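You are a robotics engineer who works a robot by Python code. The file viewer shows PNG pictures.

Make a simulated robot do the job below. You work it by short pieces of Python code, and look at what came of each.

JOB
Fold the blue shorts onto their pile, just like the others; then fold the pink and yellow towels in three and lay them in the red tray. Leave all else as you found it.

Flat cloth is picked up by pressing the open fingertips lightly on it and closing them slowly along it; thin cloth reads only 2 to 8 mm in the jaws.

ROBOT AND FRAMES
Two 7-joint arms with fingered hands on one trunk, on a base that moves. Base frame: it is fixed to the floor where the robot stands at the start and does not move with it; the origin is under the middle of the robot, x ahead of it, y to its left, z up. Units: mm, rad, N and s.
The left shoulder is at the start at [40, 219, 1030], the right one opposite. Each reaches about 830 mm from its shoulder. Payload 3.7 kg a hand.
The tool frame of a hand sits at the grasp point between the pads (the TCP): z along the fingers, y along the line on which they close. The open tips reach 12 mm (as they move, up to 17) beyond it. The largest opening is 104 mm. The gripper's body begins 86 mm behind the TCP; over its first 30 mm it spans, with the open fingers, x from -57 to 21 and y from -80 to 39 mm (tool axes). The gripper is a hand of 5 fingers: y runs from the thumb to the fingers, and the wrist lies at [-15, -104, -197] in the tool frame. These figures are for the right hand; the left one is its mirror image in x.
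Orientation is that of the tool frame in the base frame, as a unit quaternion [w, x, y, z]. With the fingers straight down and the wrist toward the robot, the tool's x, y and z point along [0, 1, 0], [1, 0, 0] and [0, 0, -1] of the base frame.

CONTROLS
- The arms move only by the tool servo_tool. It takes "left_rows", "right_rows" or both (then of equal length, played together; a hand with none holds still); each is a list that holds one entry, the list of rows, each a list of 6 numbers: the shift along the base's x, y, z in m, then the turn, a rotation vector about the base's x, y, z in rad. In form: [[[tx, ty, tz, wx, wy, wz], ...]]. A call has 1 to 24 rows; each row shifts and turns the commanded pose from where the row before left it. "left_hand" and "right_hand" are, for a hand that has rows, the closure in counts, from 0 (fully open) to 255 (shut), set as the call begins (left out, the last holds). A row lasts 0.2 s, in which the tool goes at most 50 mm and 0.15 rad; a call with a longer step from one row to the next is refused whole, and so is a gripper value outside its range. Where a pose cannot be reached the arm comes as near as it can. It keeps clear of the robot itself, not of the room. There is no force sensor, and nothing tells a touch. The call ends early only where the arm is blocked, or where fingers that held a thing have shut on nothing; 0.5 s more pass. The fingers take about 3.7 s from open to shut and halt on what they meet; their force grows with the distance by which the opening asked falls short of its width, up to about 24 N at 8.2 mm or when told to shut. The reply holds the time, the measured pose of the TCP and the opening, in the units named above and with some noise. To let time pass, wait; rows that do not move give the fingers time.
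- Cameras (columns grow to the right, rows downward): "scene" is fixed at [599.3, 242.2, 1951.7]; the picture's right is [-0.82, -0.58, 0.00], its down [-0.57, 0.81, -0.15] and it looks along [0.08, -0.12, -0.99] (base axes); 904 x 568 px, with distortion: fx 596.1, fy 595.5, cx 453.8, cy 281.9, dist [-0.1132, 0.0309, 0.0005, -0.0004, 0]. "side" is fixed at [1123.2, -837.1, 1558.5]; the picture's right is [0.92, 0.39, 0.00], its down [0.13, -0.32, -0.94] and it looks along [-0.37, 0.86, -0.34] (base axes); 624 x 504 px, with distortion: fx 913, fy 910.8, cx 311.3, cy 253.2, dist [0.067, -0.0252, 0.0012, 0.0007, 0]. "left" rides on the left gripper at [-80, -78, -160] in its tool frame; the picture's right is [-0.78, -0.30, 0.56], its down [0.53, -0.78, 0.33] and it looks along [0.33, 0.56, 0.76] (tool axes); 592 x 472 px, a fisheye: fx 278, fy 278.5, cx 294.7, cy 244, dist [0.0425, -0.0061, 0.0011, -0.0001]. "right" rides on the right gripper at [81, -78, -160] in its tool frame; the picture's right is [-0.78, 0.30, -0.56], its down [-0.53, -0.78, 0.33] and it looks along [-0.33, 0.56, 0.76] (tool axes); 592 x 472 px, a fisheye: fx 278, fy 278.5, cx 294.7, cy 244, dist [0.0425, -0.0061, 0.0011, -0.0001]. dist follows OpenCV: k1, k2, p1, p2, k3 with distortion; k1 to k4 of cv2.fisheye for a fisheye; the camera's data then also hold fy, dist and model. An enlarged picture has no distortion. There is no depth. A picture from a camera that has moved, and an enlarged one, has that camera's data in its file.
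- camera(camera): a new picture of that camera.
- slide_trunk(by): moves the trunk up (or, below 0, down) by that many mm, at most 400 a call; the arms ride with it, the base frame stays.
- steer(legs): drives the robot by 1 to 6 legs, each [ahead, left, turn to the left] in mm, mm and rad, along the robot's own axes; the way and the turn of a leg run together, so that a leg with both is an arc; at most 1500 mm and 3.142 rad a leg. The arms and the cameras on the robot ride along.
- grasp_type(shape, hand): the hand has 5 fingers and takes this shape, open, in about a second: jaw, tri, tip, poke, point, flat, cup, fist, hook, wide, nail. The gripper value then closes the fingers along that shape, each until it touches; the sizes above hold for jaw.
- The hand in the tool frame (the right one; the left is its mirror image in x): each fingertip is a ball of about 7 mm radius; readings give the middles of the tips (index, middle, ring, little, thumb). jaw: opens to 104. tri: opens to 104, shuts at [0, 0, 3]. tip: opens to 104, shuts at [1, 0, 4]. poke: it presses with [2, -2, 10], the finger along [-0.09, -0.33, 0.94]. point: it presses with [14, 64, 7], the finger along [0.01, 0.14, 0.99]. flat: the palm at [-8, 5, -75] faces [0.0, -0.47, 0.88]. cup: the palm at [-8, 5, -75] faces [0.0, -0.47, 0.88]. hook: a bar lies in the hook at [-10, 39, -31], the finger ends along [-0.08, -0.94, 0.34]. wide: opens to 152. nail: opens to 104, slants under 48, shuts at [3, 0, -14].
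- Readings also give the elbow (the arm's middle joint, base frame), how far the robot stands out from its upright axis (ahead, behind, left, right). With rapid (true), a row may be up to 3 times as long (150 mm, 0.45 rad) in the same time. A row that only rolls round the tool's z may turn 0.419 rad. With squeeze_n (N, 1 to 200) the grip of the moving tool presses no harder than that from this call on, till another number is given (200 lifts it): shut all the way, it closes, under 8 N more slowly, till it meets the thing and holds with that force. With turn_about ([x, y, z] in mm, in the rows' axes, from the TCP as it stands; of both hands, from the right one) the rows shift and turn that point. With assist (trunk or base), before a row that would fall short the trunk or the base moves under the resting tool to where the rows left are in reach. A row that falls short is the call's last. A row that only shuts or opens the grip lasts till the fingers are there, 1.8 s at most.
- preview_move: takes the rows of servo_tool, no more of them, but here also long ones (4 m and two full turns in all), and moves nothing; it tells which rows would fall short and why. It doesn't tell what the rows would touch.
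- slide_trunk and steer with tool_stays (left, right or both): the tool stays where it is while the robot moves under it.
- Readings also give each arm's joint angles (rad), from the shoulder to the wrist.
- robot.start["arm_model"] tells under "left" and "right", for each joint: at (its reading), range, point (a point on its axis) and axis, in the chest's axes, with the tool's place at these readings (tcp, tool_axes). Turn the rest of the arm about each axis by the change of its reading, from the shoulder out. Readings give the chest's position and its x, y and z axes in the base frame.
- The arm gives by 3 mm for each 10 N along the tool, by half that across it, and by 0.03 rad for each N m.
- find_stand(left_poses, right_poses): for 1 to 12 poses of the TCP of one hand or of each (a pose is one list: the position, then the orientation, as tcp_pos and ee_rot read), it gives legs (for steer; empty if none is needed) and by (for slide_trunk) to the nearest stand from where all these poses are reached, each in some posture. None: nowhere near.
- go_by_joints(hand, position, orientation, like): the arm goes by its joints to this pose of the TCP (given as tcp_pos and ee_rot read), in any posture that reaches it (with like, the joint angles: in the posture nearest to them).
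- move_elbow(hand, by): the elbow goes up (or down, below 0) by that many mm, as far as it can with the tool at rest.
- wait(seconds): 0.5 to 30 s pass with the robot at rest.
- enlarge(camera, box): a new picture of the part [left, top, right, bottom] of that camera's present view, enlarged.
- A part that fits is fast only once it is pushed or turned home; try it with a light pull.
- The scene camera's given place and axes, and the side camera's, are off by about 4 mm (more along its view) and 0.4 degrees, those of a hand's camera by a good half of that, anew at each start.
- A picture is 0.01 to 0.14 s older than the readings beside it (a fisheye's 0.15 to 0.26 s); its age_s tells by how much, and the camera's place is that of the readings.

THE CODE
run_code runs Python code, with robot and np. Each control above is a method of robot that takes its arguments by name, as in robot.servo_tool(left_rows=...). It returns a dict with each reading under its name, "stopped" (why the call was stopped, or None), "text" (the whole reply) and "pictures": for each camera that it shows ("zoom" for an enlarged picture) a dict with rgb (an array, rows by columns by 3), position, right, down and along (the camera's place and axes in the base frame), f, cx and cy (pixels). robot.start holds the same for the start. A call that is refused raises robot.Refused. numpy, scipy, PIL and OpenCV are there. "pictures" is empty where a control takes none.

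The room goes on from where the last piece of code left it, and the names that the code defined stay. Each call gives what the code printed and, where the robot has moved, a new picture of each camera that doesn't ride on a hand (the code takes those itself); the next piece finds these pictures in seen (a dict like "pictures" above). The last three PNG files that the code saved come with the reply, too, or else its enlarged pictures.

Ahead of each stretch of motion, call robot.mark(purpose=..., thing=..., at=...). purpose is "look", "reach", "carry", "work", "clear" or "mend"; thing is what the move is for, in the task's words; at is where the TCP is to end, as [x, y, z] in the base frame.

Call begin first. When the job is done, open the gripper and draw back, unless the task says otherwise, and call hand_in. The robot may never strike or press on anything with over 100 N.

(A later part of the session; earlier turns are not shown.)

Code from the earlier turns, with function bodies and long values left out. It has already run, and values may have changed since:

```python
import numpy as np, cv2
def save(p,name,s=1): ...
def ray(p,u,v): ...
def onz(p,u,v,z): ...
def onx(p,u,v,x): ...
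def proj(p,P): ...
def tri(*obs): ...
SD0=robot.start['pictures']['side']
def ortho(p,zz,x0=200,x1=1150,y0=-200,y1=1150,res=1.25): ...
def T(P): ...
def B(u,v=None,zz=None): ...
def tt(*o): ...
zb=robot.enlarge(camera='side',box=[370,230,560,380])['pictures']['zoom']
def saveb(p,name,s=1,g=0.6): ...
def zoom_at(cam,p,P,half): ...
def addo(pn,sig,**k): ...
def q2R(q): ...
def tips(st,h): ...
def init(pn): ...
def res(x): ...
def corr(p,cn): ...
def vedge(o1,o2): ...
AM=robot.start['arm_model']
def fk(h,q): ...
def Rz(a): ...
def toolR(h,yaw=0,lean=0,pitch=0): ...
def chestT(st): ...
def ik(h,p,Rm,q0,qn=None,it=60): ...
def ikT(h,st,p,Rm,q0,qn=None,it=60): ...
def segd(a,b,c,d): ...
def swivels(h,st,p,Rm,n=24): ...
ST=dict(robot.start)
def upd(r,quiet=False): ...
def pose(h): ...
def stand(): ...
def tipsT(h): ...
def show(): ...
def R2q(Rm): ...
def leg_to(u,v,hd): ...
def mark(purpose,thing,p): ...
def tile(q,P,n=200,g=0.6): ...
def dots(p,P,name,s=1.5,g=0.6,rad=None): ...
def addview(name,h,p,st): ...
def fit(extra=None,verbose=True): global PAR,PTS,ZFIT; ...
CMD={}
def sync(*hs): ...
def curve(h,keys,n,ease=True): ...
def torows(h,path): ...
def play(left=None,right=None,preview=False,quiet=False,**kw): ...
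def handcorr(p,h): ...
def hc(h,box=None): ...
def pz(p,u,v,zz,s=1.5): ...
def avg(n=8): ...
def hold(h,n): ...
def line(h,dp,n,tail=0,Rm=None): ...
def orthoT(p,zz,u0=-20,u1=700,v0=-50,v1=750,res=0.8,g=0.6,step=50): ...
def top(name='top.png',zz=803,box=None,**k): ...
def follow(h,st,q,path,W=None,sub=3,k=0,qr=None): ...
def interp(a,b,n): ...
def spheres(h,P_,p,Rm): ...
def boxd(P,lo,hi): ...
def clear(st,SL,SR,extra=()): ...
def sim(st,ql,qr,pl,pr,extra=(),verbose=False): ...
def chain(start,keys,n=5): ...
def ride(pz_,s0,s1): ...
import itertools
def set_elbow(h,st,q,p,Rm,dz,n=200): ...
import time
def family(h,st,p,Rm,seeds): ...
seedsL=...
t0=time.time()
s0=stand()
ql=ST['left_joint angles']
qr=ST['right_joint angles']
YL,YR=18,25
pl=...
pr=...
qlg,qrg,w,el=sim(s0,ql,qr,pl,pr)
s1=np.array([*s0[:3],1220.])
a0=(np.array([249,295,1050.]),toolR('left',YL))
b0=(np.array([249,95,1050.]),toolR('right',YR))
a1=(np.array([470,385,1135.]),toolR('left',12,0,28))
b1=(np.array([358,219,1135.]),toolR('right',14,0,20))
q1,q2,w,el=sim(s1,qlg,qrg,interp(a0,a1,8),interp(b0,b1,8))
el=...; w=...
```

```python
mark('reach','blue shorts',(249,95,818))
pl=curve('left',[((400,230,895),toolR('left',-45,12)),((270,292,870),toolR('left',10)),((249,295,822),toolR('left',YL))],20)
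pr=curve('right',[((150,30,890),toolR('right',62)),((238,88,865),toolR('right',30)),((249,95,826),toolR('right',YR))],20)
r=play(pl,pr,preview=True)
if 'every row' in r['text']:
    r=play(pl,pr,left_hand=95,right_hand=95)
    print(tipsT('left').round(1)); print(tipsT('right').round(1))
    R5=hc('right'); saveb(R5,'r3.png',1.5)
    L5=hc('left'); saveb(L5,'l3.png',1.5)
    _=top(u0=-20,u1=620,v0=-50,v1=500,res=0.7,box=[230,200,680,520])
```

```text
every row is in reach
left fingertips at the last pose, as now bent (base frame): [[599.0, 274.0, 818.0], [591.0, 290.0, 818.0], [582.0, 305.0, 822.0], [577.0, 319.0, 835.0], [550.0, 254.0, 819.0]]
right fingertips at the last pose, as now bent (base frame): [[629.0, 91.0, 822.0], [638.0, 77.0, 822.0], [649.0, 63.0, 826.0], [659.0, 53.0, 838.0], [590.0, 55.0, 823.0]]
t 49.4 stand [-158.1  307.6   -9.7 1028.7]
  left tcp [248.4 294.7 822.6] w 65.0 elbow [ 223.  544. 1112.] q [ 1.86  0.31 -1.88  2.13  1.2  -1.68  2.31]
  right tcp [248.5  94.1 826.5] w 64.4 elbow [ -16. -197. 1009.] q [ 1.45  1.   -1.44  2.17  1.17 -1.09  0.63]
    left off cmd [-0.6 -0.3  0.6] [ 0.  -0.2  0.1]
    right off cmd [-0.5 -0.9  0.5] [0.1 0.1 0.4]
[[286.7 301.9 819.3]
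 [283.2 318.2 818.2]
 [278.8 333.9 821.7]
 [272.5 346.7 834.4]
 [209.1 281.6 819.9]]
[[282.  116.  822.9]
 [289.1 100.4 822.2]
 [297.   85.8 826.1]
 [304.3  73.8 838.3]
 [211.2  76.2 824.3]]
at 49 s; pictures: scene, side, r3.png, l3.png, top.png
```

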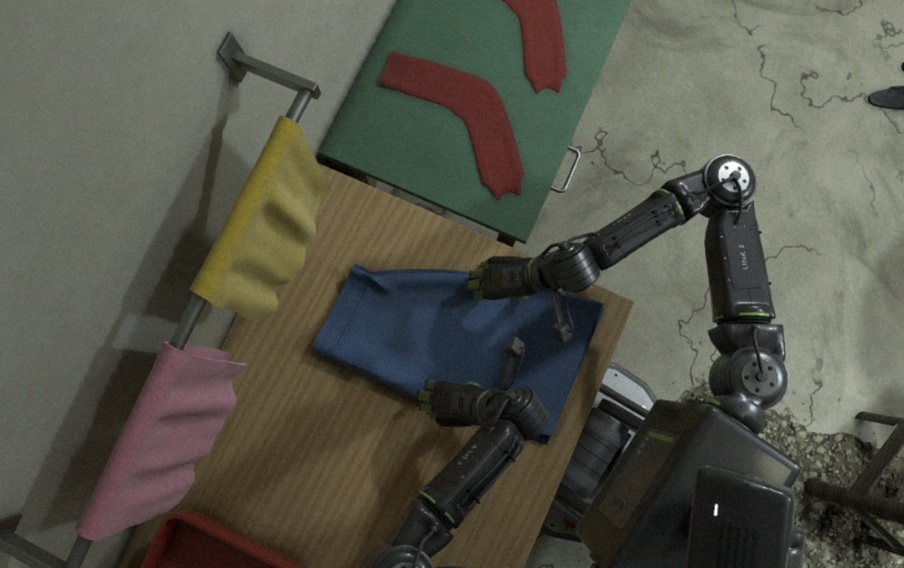

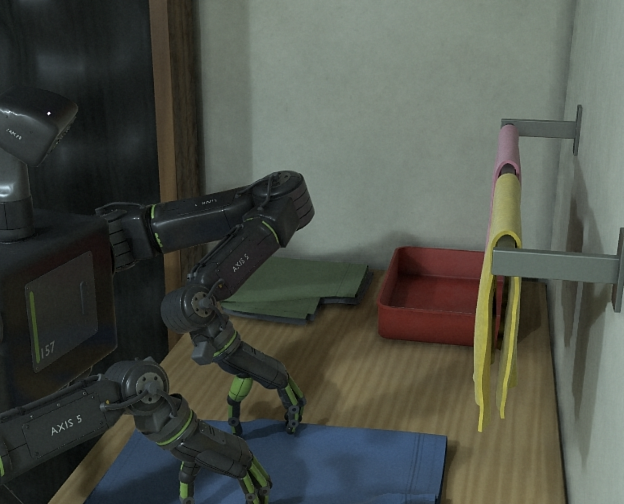

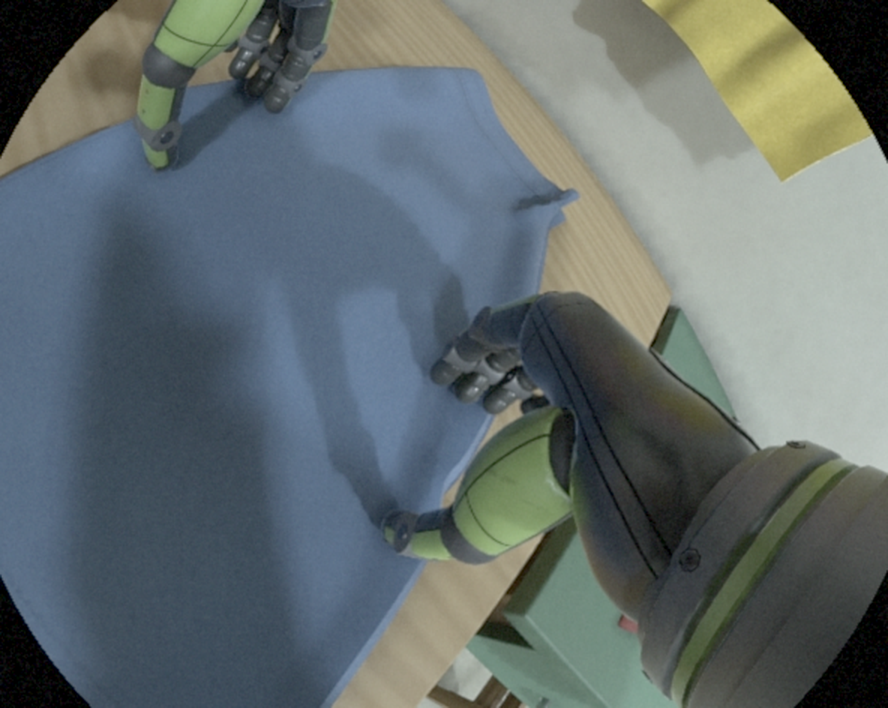

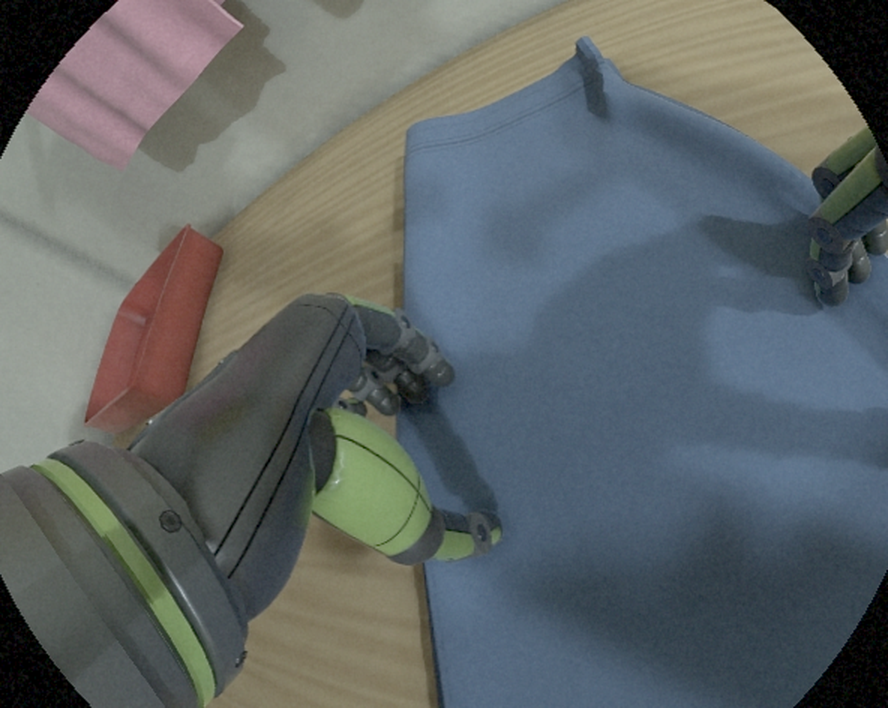

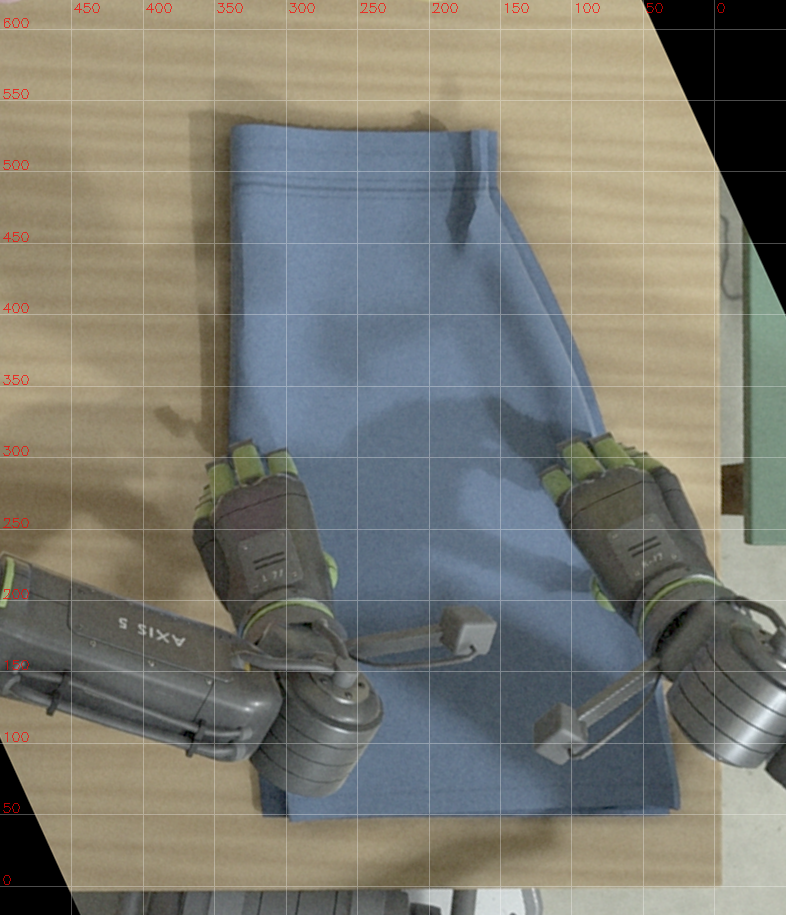

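```python
pl=curve('left',[((249,295,810),toolR('left',YL,0,1))],3)
pr=curve('right',[((249,95,812),toolR('right',YR,0,1))],3)
r=play(pl,pr)
print(tipsT('left').round(1)); print(tipsT('right').round(1))
```

```text
t 50.6 stand [-158.1  307.6   -9.7 1029. ]
  left tcp [247.9 294.6 812. ] w 65.2 elbow [ 225.  540. 1105.] q [ 1.84  0.3  -1.9   2.13  1.17 -1.68  2.32]
  right tcp [249.   94.4 817.7] w 64.4 elbow [ -20. -199. 1003.] q [ 1.42  1.   -1.45  2.17  1.11 -1.05  0.65]
    left off cmd [-1.1 -0.4  2. ] [ 0.1  0.2 -0. ]
    right off cmd [-0.  -0.6  5.7] [ 0.2 -0.2 -0.2]
[[286.2 301.8 809.2]
 [282.8 318.1 808.1]
 [277.2 332.8 811.3]
 [272.  346.5 824.4]
 [208.6 281.6 808.8]]
[[282.2 116.3 814.1]
 [289.7 100.4 814.3]
 [297.   85.8 818.2]
 [304.3  73.5 830.4]
 [212.3  76.3 814. ]]
at 51 s; pictures: scene, side
```

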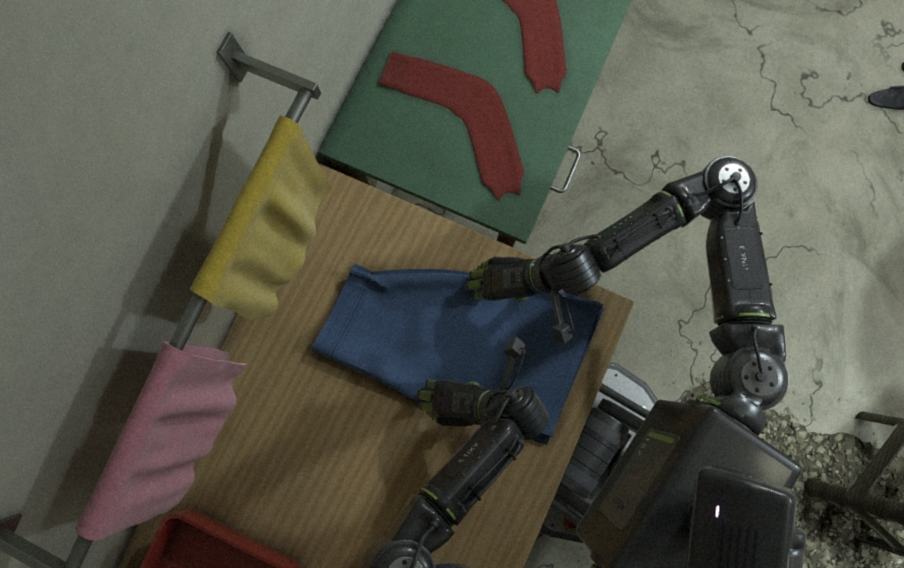

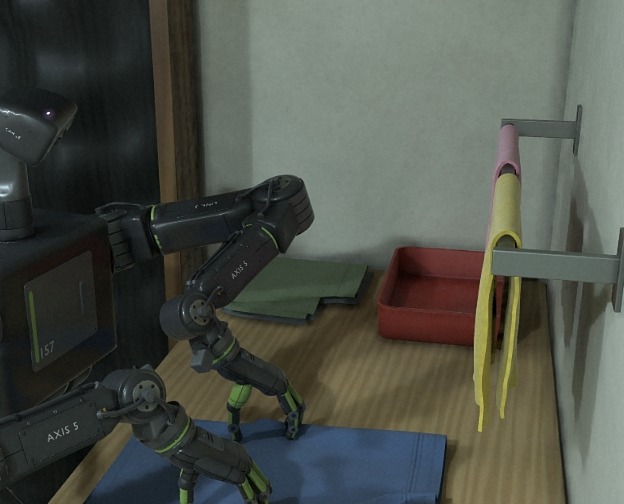

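```python
pl=line('left',(0,0,-1.5),1,13); pr=line('right',(0,0,1.5),1,13)
r=play(pl,pr,left_hand=255,right_hand=255)
print(ST['left_fingertips'],ST['right_fingertips'])
R5=hc('right',[150,150,400,420]); saveb(R5,'r3.png',1.3)
L5=hc('left',[192,150,442,420]); saveb(L5,'l3.png',1.3)
_=top(u0=-20,u1=620,v0=-50,v1=500,res=0.7,box=[230,200,680,520])
```

```text
t 53.9 stand [-158.1  307.6   -9.7 1028.9]
  left tcp [247.9 293.  811.9] w 9.0 elbow [ 225.  539. 1104.] q [ 1.84  0.29 -1.9   2.13  1.16 -1.68  2.33]
  right tcp [248.9  95.7 818. ] w 13.8 elbow [ -19. -198. 1003.] q [ 1.42  1.   -1.45  2.17  1.12 -1.05  0.65]
    left off cmd [-1.1 -2.   3.4] [-0.1 -0.2 -0.1]
    right off cmd [-0.1  0.7  4.5] [ 0.4 -0.1  0. ]
[[-4.0, -4.5, 0.7], [10.8, -2.7, 2.3], [27.6, -0.2, 0.2], [43.4, 42.3, -11.8], [-1.1, -24.2, 2.2]] [[6.6, 1.7, 5.0], [-11.3, 0.5, 4.2], [-27.5, 0.7, 0.4], [-42.4, 3.0, -11.7], [0.3, -38.5, 2.8]]
at 56 s; pictures: scene, side, r3.png, l3.png, top.png
```

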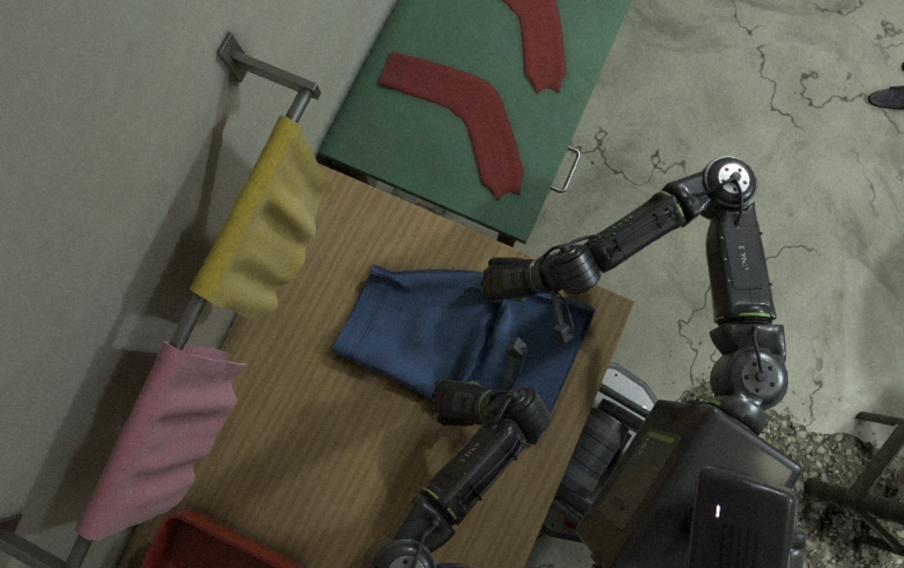

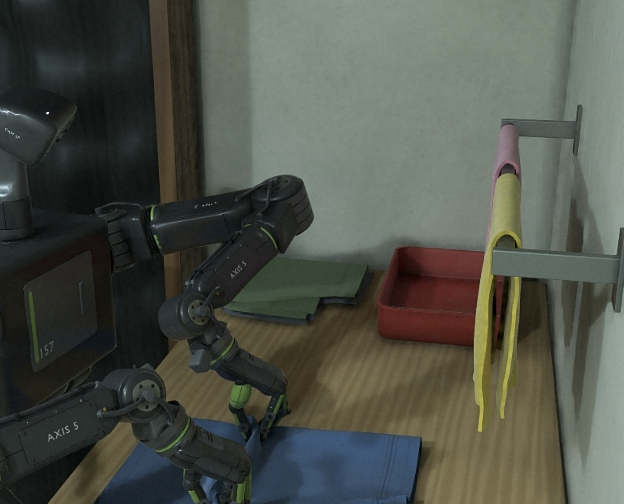

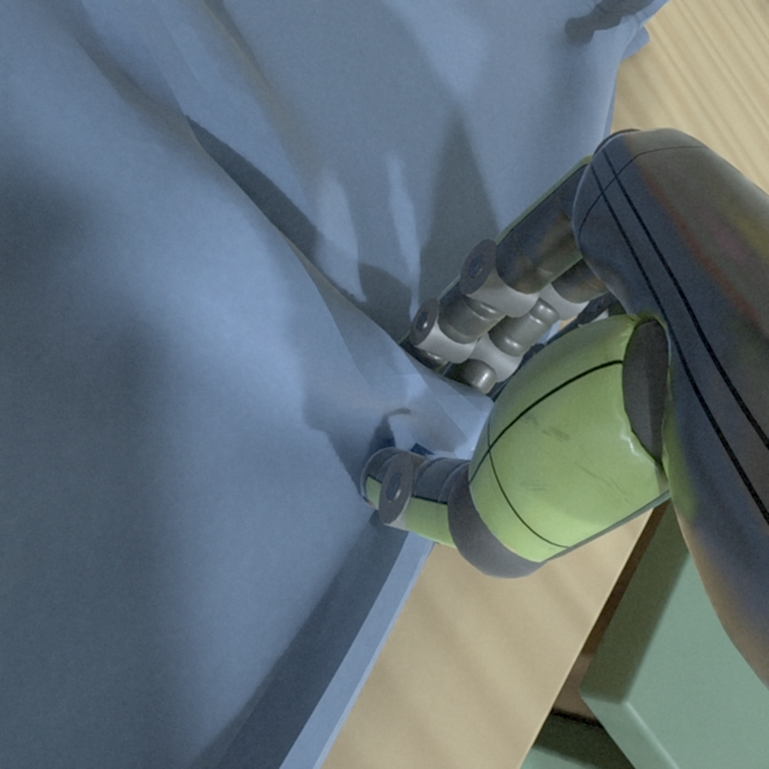

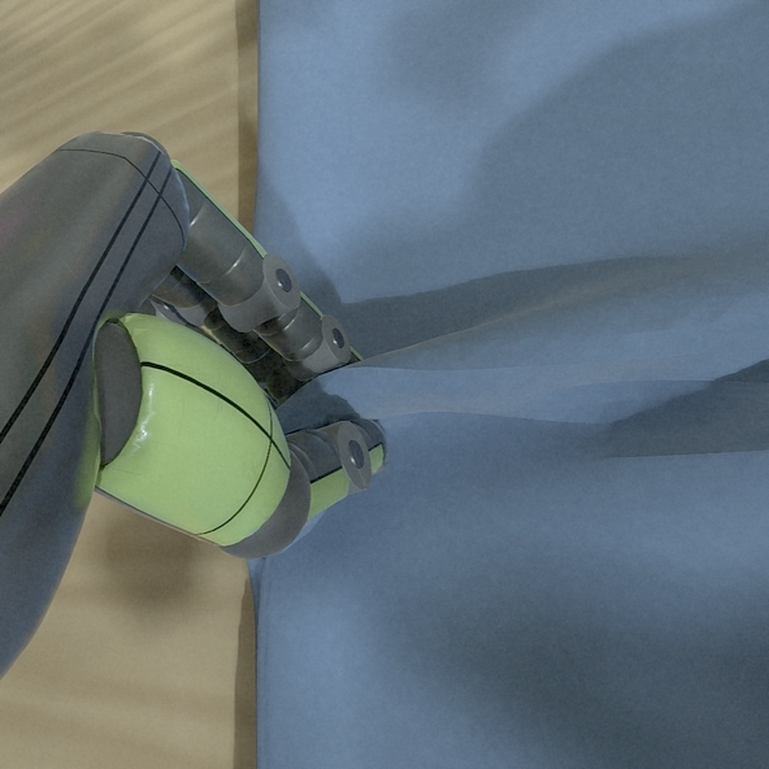

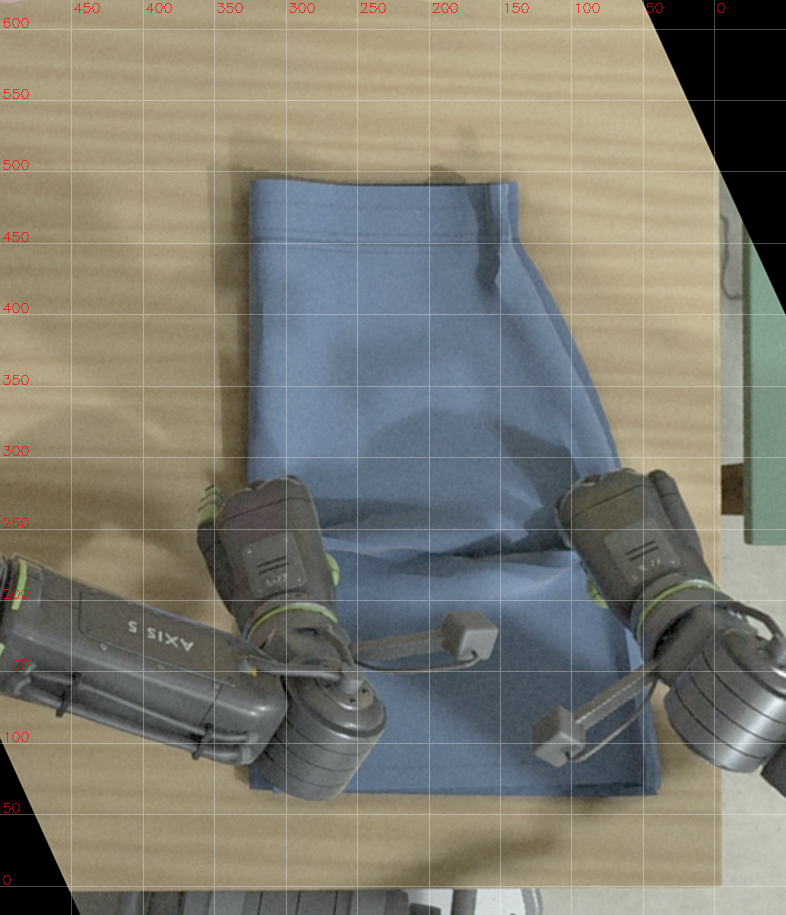

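```python
r=upd(robot.wait(seconds=0.5))
print(ST['left_fingertips'],ST['right_fingertips'])
R5=hc('right',[220,230,350,360]); saveb(R5,'r3.png',1.3)
L5=hc('left',[242,230,372,360]); saveb(L5,'l3.png',1.3)
zs=robot.enlarge(camera='side',box=[160,390,320,504])['pictures']['zoom']; saveb(zs,'zs.png',1.5)
```

```text
t 56.1 stand [-158.1  307.6   -9.7 1028.9]
  left tcp [247.2 293.4 812.8] w 1.2 elbow [ 225.  539. 1105.] q [ 1.84  0.29 -1.9   2.13  1.16 -1.68  2.33]
  right tcp [248.   95.2 818. ] w 0.0 elbow [ -19. -198. 1003.] q [ 1.42  1.   -1.45  2.17  1.12 -1.06  0.65]
[[-4.7, -4.1, 2.4], [11.3, -3.6, 2.6], [27.6, -0.2, 0.2], [42.8, 40.3, -12.0], [-1.1, -22.7, 1.8]] [[6.5, 0.3, 3.0], [-9.2, -2.5, 3.0], [-27.5, 0.7, 0.4], [-42.4, 3.0, -11.7], [1.8, -17.7, 2.4]]
at 56 s; pictures: scene, side, r3.png, l3.png, zs.png
```

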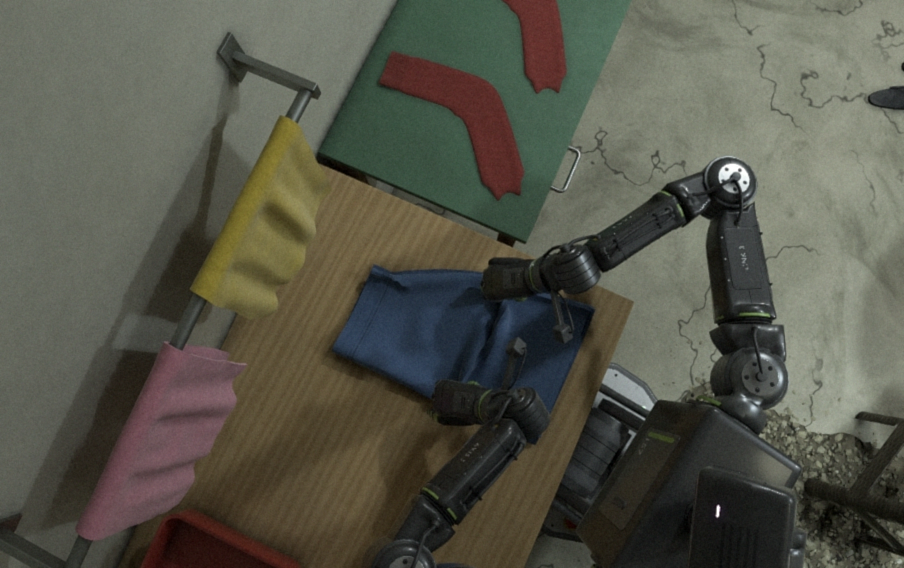

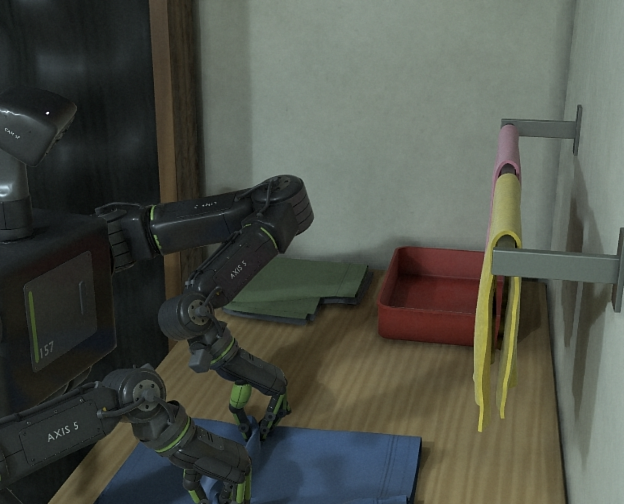

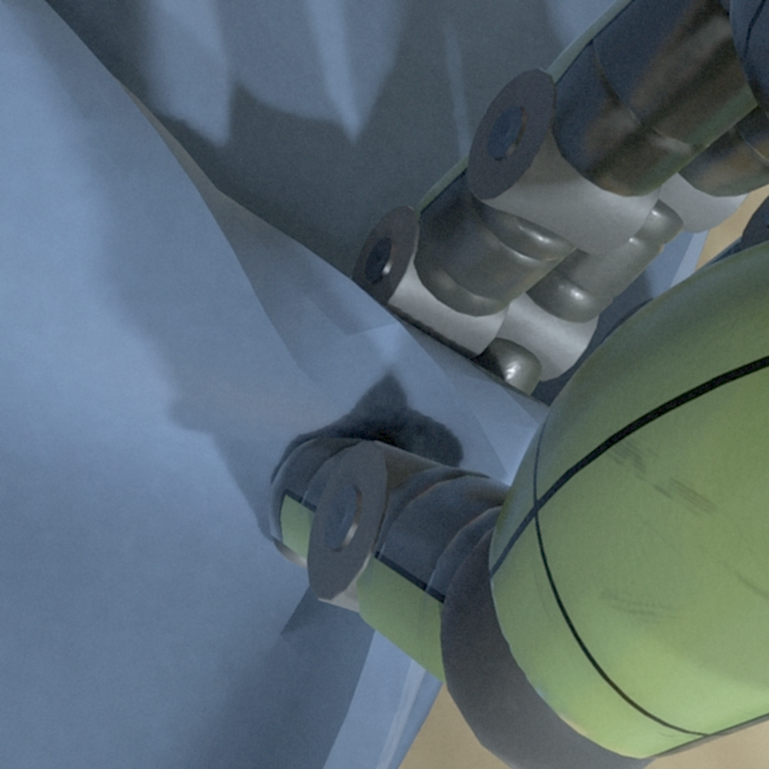

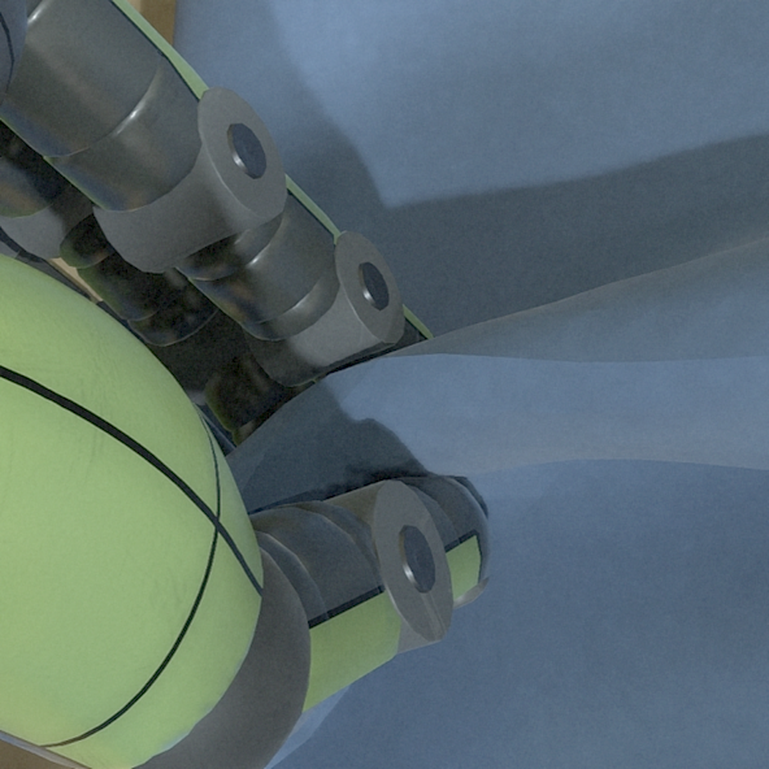

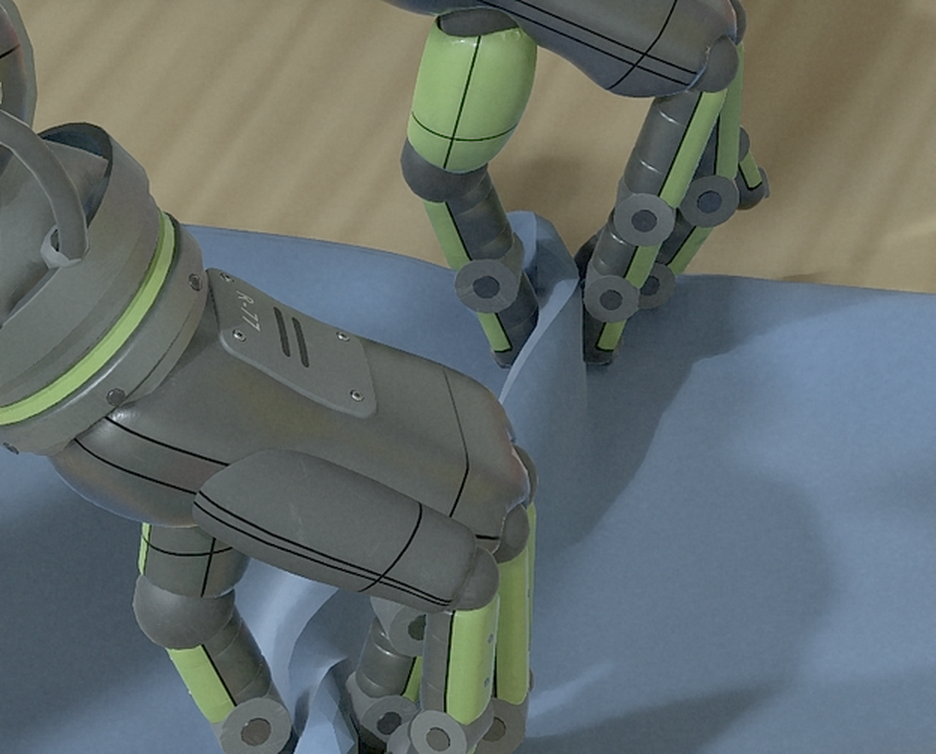

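```python
mark('carry','blue shorts',(60,997,850))
pl=curve('left',[((249,295,865),None)],6); pr=curve('right',[((249,95,869),None)],6)
r=play(pl,pr)
print(ST['left_fingertips'],ST['right_fingertips'])
zs=robot.enlarge(camera='side',box=[100,350,440,504])['pictures']['zoom']; saveb(zs,'zs.png',1.5)
R5=hc('right'); saveb(R5,'r3.png',1.3)
_=top(u0=-20,u1=620,v0=-50,v1=500,res=0.7,box=[230,200,680,520])
```

```text
t 57.8 stand [-158.1  307.6   -9.7 1027.9]
  left tcp [249.1 293.7 865.3] w 0.2 elbow [ 214.  549. 1136.] q [ 1.94  0.32 -1.8   2.13  1.3  -1.72  2.25]
  right tcp [248.5  94.7 869.1] w 0.0 elbow [ -16. -198. 1023.] q [ 1.52  1.   -1.38  2.17  1.27 -1.16  0.62]
    left off cmd [ 0.1 -1.3  0.3] [ 0.3 -0.2  0.1]
    right off cmd [-0.5 -0.3  0.1] [ 0.2  0.3 -0.1]
[[-5.7, -2.4, 2.1], [11.9, -2.8, 3.9], [27.6, -0.2, 0.2], [42.8, 40.3, -12.0], [-1.2, -20.4, 2.2]] [[5.8, 0.6, 3.1], [-8.7, -1.2, 4.4], [-27.5, 0.7, 0.4], [-42.4, 3.0, -11.7], [2.1, -17.5, 2.4]]
at 60 s; pictures: scene, side, zs.png, r3.png, top.png
```

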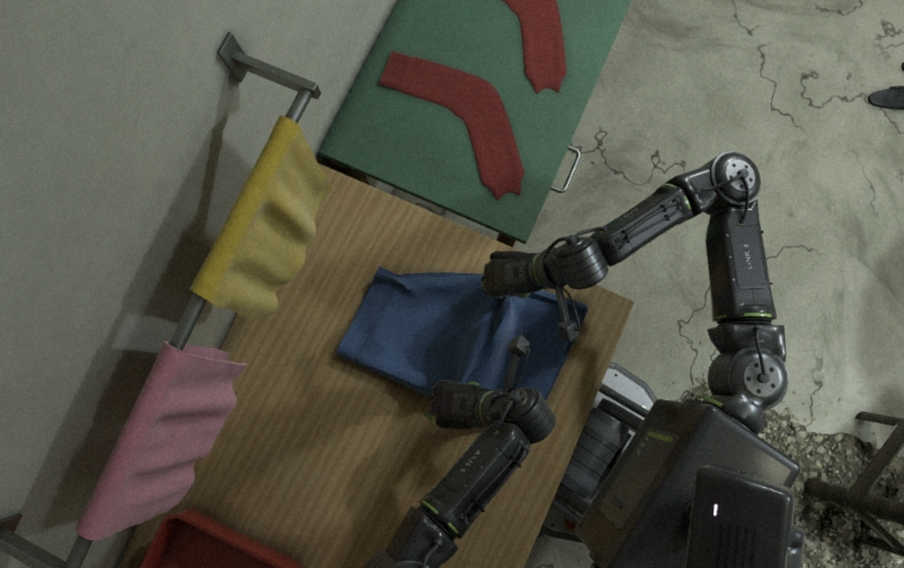

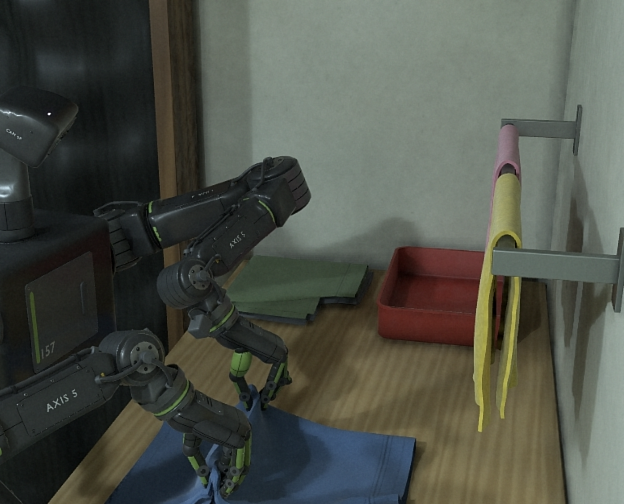

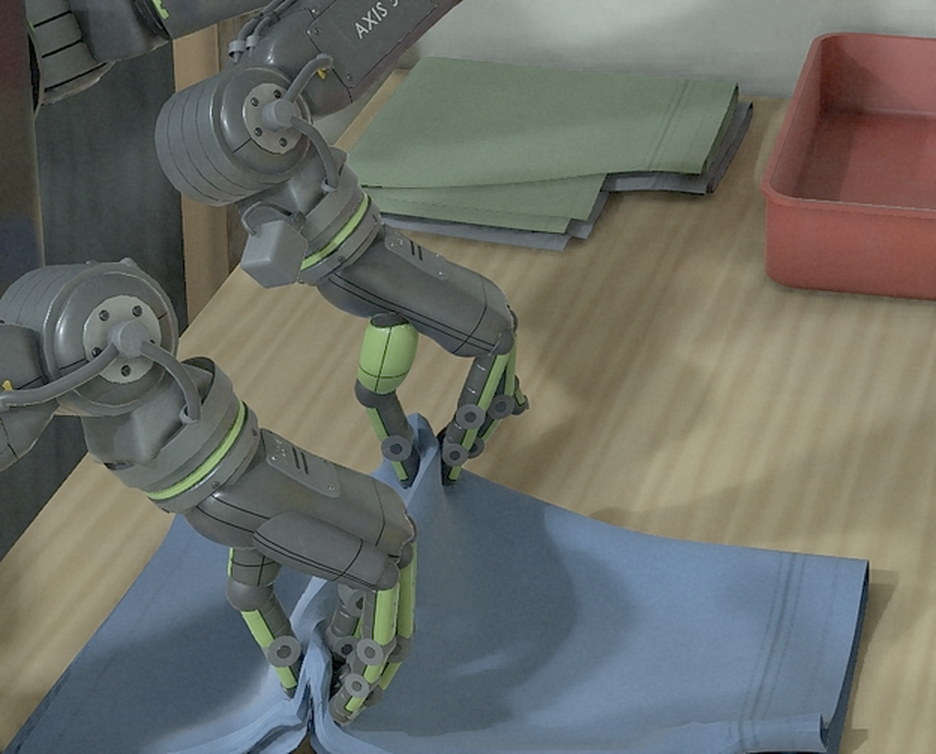

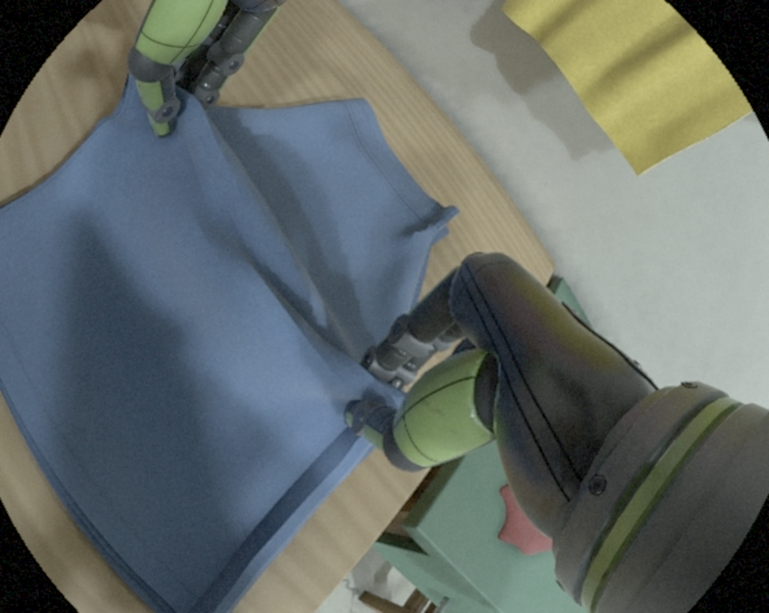

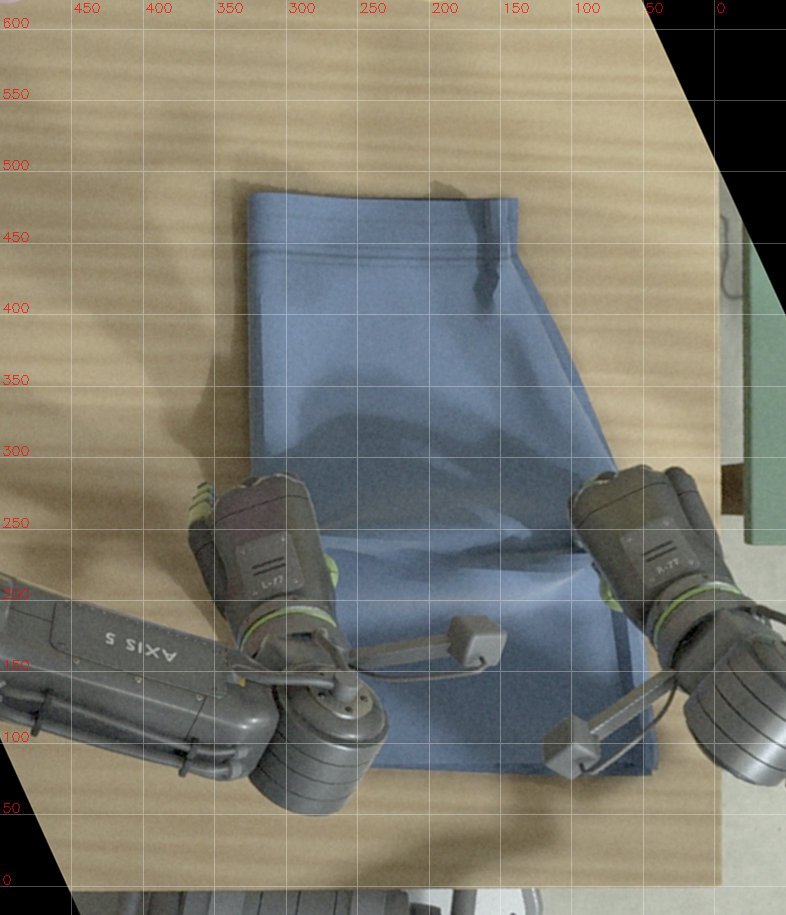

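```python
r=upd(robot.slide_trunk(by=190)); sync()
zs=robot.enlarge(camera='side',box=[100,200,440,504])['pictures']['zoom']; saveb(zs,'zs.png',1.5)
pl=curve('left',[((300,312,1115),toolR('left',16,0,10)),a1],14); pr=curve('right',[((268,118,1117),toolR('right',22,0,7)),b1],14)
print(sim(stand(),ST['left_joint angles'],ST['right_joint angles'],pl,pr)[2:])
print([round(np.linalg.norm(a_[0]-b_[0])) for a_,b_ in zip(pl,pr)])
r=play(pl,pr,preview=True)
```

```text
t 64.2 stand [-158.1  307.6   -9.7 1218.5]
  left tcp [ 249.1  294.  1054.6] w 0.0 elbow [ 213.  548. 1328.] q [ 1.95  0.32 -1.81  2.13  1.3  -1.72  2.26]
  right tcp [ 248.2   94.9 1057.7] w 0.0 elbow [ -17. -199. 1216.] q [ 1.53  1.   -1.4   2.18  1.26 -1.15  0.63]
({'door': 353, 'wall': 208, 'table': 374, 'rail': 93, 'arms': 20, 'chest': 161, 'err': 0, 'liml': 28, 'limr': 34}, (array([ 192.,  629., 1334.]), array([  99., -106., 1233.])))
[199, 199, 199, 199, 199, 200, 200, 200, 200, 200, 200, 200, 200, 200]
every row is in reach
left fingertips at the last pose, as now bent (base frame): [[774.0, 393.0, 1133.0], [767.0, 410.0, 1132.0], [762.0, 424.0, 1136.0], [783.0, 450.0, 1165.0], [757.0, 391.0, 1124.0]]
right fingertips at the last pose, as now bent (base frame): [[695.0, 220.0, 1133.0], [700.0, 206.0, 1133.0], [708.0, 189.0, 1136.0], [711.0, 175.0, 1149.0], [681.0, 209.0, 1129.0]]
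at 66 s; pictures: scene, side, zs.png
```

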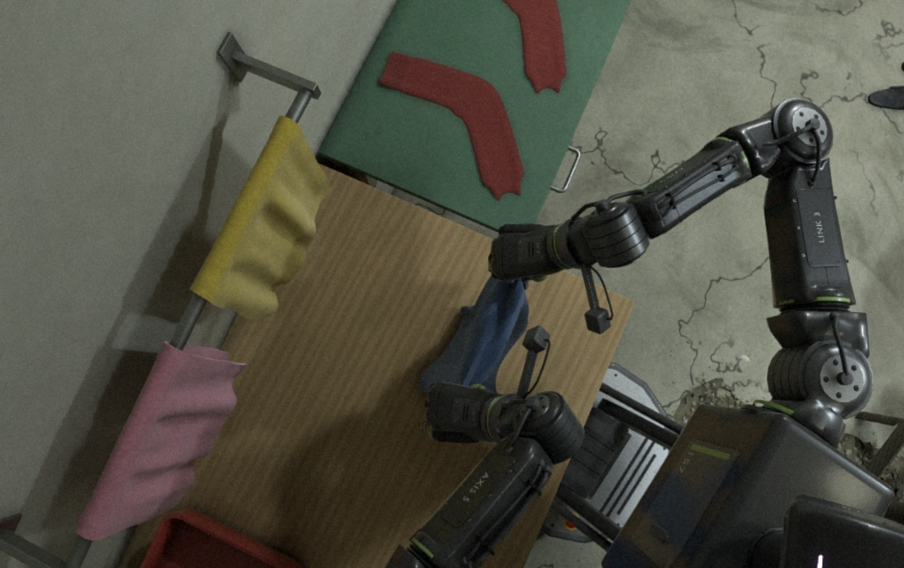

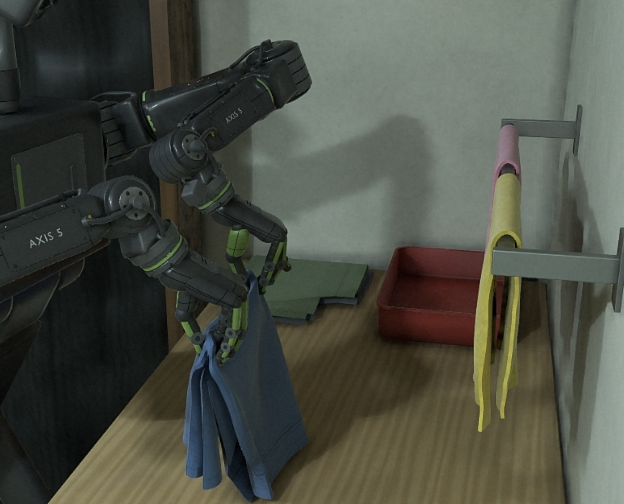

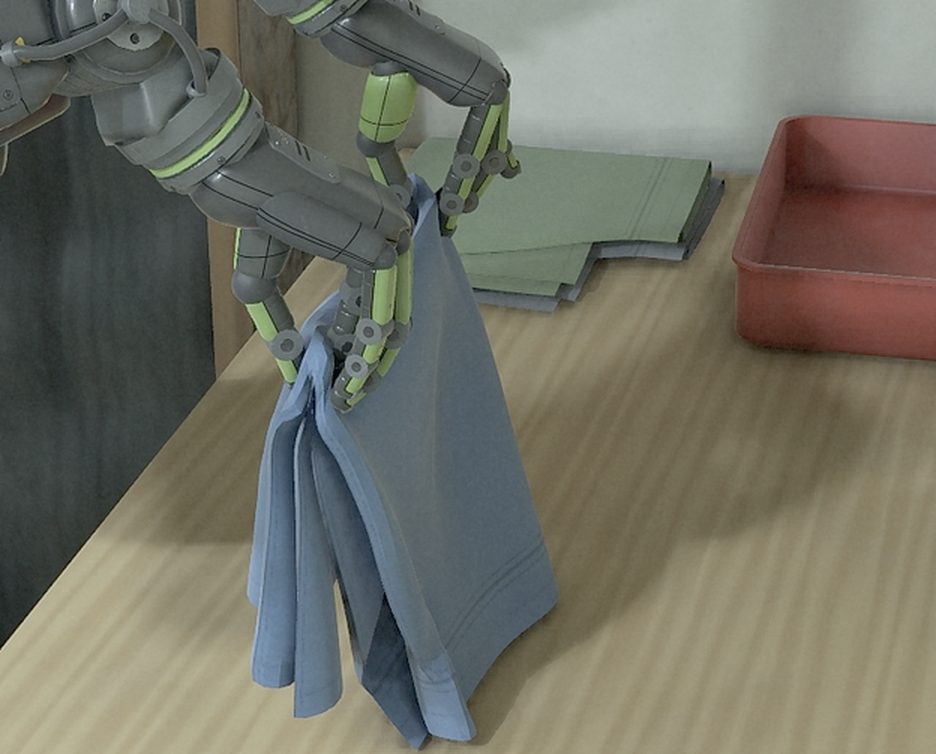

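```python
r=play(pl,pr)
ez=T(ST['left_elbow'])[2]
q1d=set_elbow('left',stand(),ST['left_joint angles'],*CMD['left'],-400); print(q1d.round(2),fk('left',q1d)[2][3].round())
by=float(stand()[3]-203-ez); print(by)
r=upd(robot.move_elbow(hand='left',by=by))
print(r['text'][-400:])
```

```text
t 68.9 stand [-158.1  307.6   -9.7 1218. ]
  left tcp [ 468.4  384.8 1135.3] w 0.2 elbow [ 190.  633. 1332.] q [ 2.03  0.58 -2.01  1.85  0.74 -1.42  1.79]
  right tcp [ 359.6  221.7 1136.6] w 0.0 elbow [  97. -104. 1233.] q [ 1.61  0.53 -1.38  1.97  0.81 -1.24  1.1 ]
    left off cmd [-1.6 -0.2  0.3] [-0.4  0.5 -0.2]
    right off cmd [1.6 2.7 1.6] [-0.4 -0.3  0.2]
[ 0.79 -0.15 -0.17  1.84 -0.53 -1.6   0.29] [ 276.  169. -206.]
-316.9000000000001
t 71.9 stand [-158.1  307.6   -9.7 1218.5]
  left tcp [ 467.8  382.6 1135.1] w 0.4 elbow [ 161.  474. 1021.] q [ 0.84  0.01 -0.31  1.85 -0.38 -1.7   0.45]
  right tcp [ 359.5  219.7 1136.6] w 0.0 elbow [  96. -103. 1233.] q [ 1.61  0.53 -1.38  1.97  0.8  -1.24  1.1 ]
, 3.0, -11.7], [2.9, -16.1, 1.4]]
right_joint angles: [1.606, 0.531, -1.379, 1.97, 0.805, -1.239, 1.103]
right_elbow: [499.0, -152.0, 1232.9]
trunk travel left (down, up): [-457.0, 15.0]
robot x, y, heading: [171.1, 202.8, 0.022]
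stands out: [630.0, 300.0, 280.0, 430.0]
chest position: [172.7, 203.1, 1218.5]
chest axes: [[0.9998, 0.0203, -0.0033], [-0.0203, 0.9998, 0.0009], [0.0033, -0.0008, 1.0]]
at 72 s; pictures: scene, side
```

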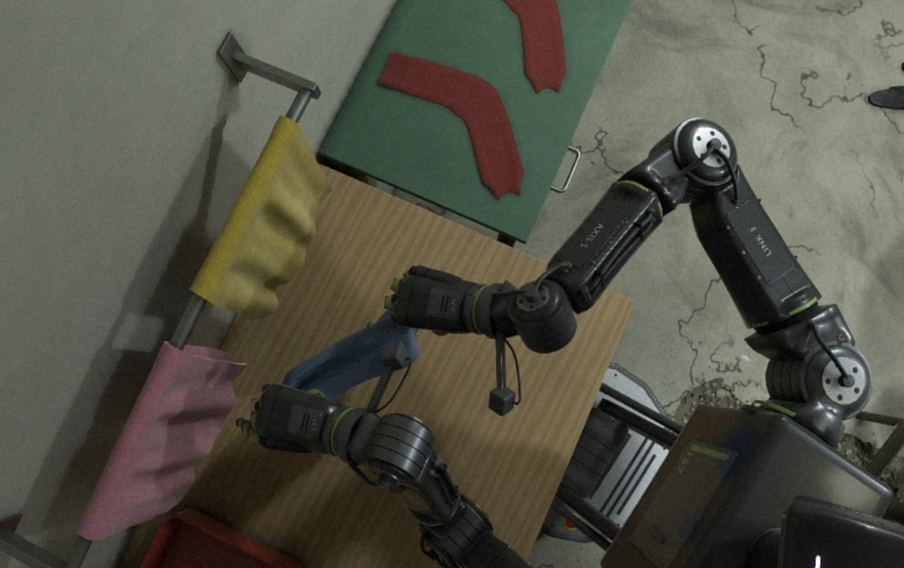

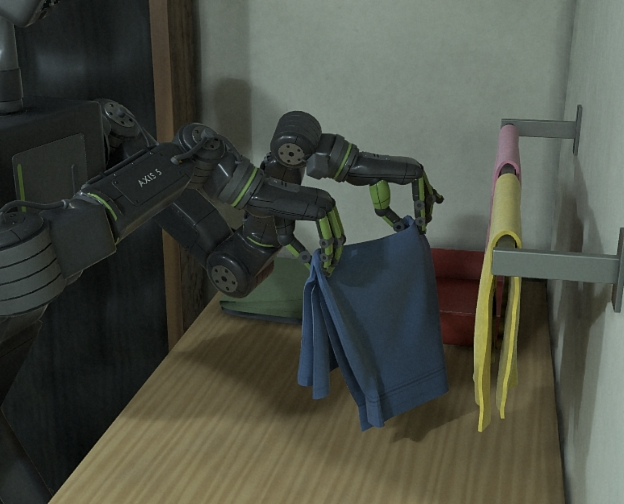

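```python
sync(); s1=stand()
for st3 in [(-200,520,30),(-200,505,32)]:
    st=np.array([*st3,s1[3]]); a_=ride(CMD['left'],s1,st); b_=ride(CMD['right'],s1,st)
    keys=[(290,1105,28),(200,1010,28),(120,925,25),(60,850,25)]
    pl_=chain(a_,[((u_,1003,z_),toolR('left',47,0,pt)) for u_,z_,pt in keys],3); pr_=chain(b_,[((u_,803,z_),toolR('right',45,0,20)) for u_,z_,pt in keys],3)
    _,_,w,el=sim(st,ST['left_joint angles'],ST['right_joint angles'],pl_,pr_); print(st3,a_[0].round(),b_[0].round(),w,el)
Lh=hc('left'); Rh=hc('right'); saveb(Lh,'l3.png',1.5); saveb(Rh,'r3.png',1.5)
zs=corr(robot.enlarge(camera='side',box=[270,200,480,450])['pictures']['zoom'],'side'); saveb(zs,'zs.png',1.5)
SDc=corr(SD0,'side')
print('tray',[T(onz(corr(zb,'side'),u/1.5,v/1.5,zz)).round() for u,v,zz in [(45,535,799),(625,592,799)]])
```

```text
(-200, 520, 30) [ 233.  978. 1135.] [ 254.  783. 1137.] {'door': 27, 'wall': 35, 'table': 122, 'rail': 253, 'arms': 17, 'chest': 83, 'err': 0, 'liml': 40, 'limr': 39} (array([-347.,  802.,  918.]), array([ 174.,  489., 1050.]))
(-200, 505, 32) [ 217.  978. 1135.] [ 245.  784. 1137.] {'door': 28, 'wall': 35, 'table': 122, 'rail': 253, 'arms': 17, 'chest': 85, 'err': 0, 'liml': 41, 'limr': 39} (array([-343.,  790.,  918.]), array([ 175.,  490., 1052.]))
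tray [array([372., 704., 799.]), array([594., 699., 799.])]
at 73 s; pictures: l3.png, r3.png, zs.png
```

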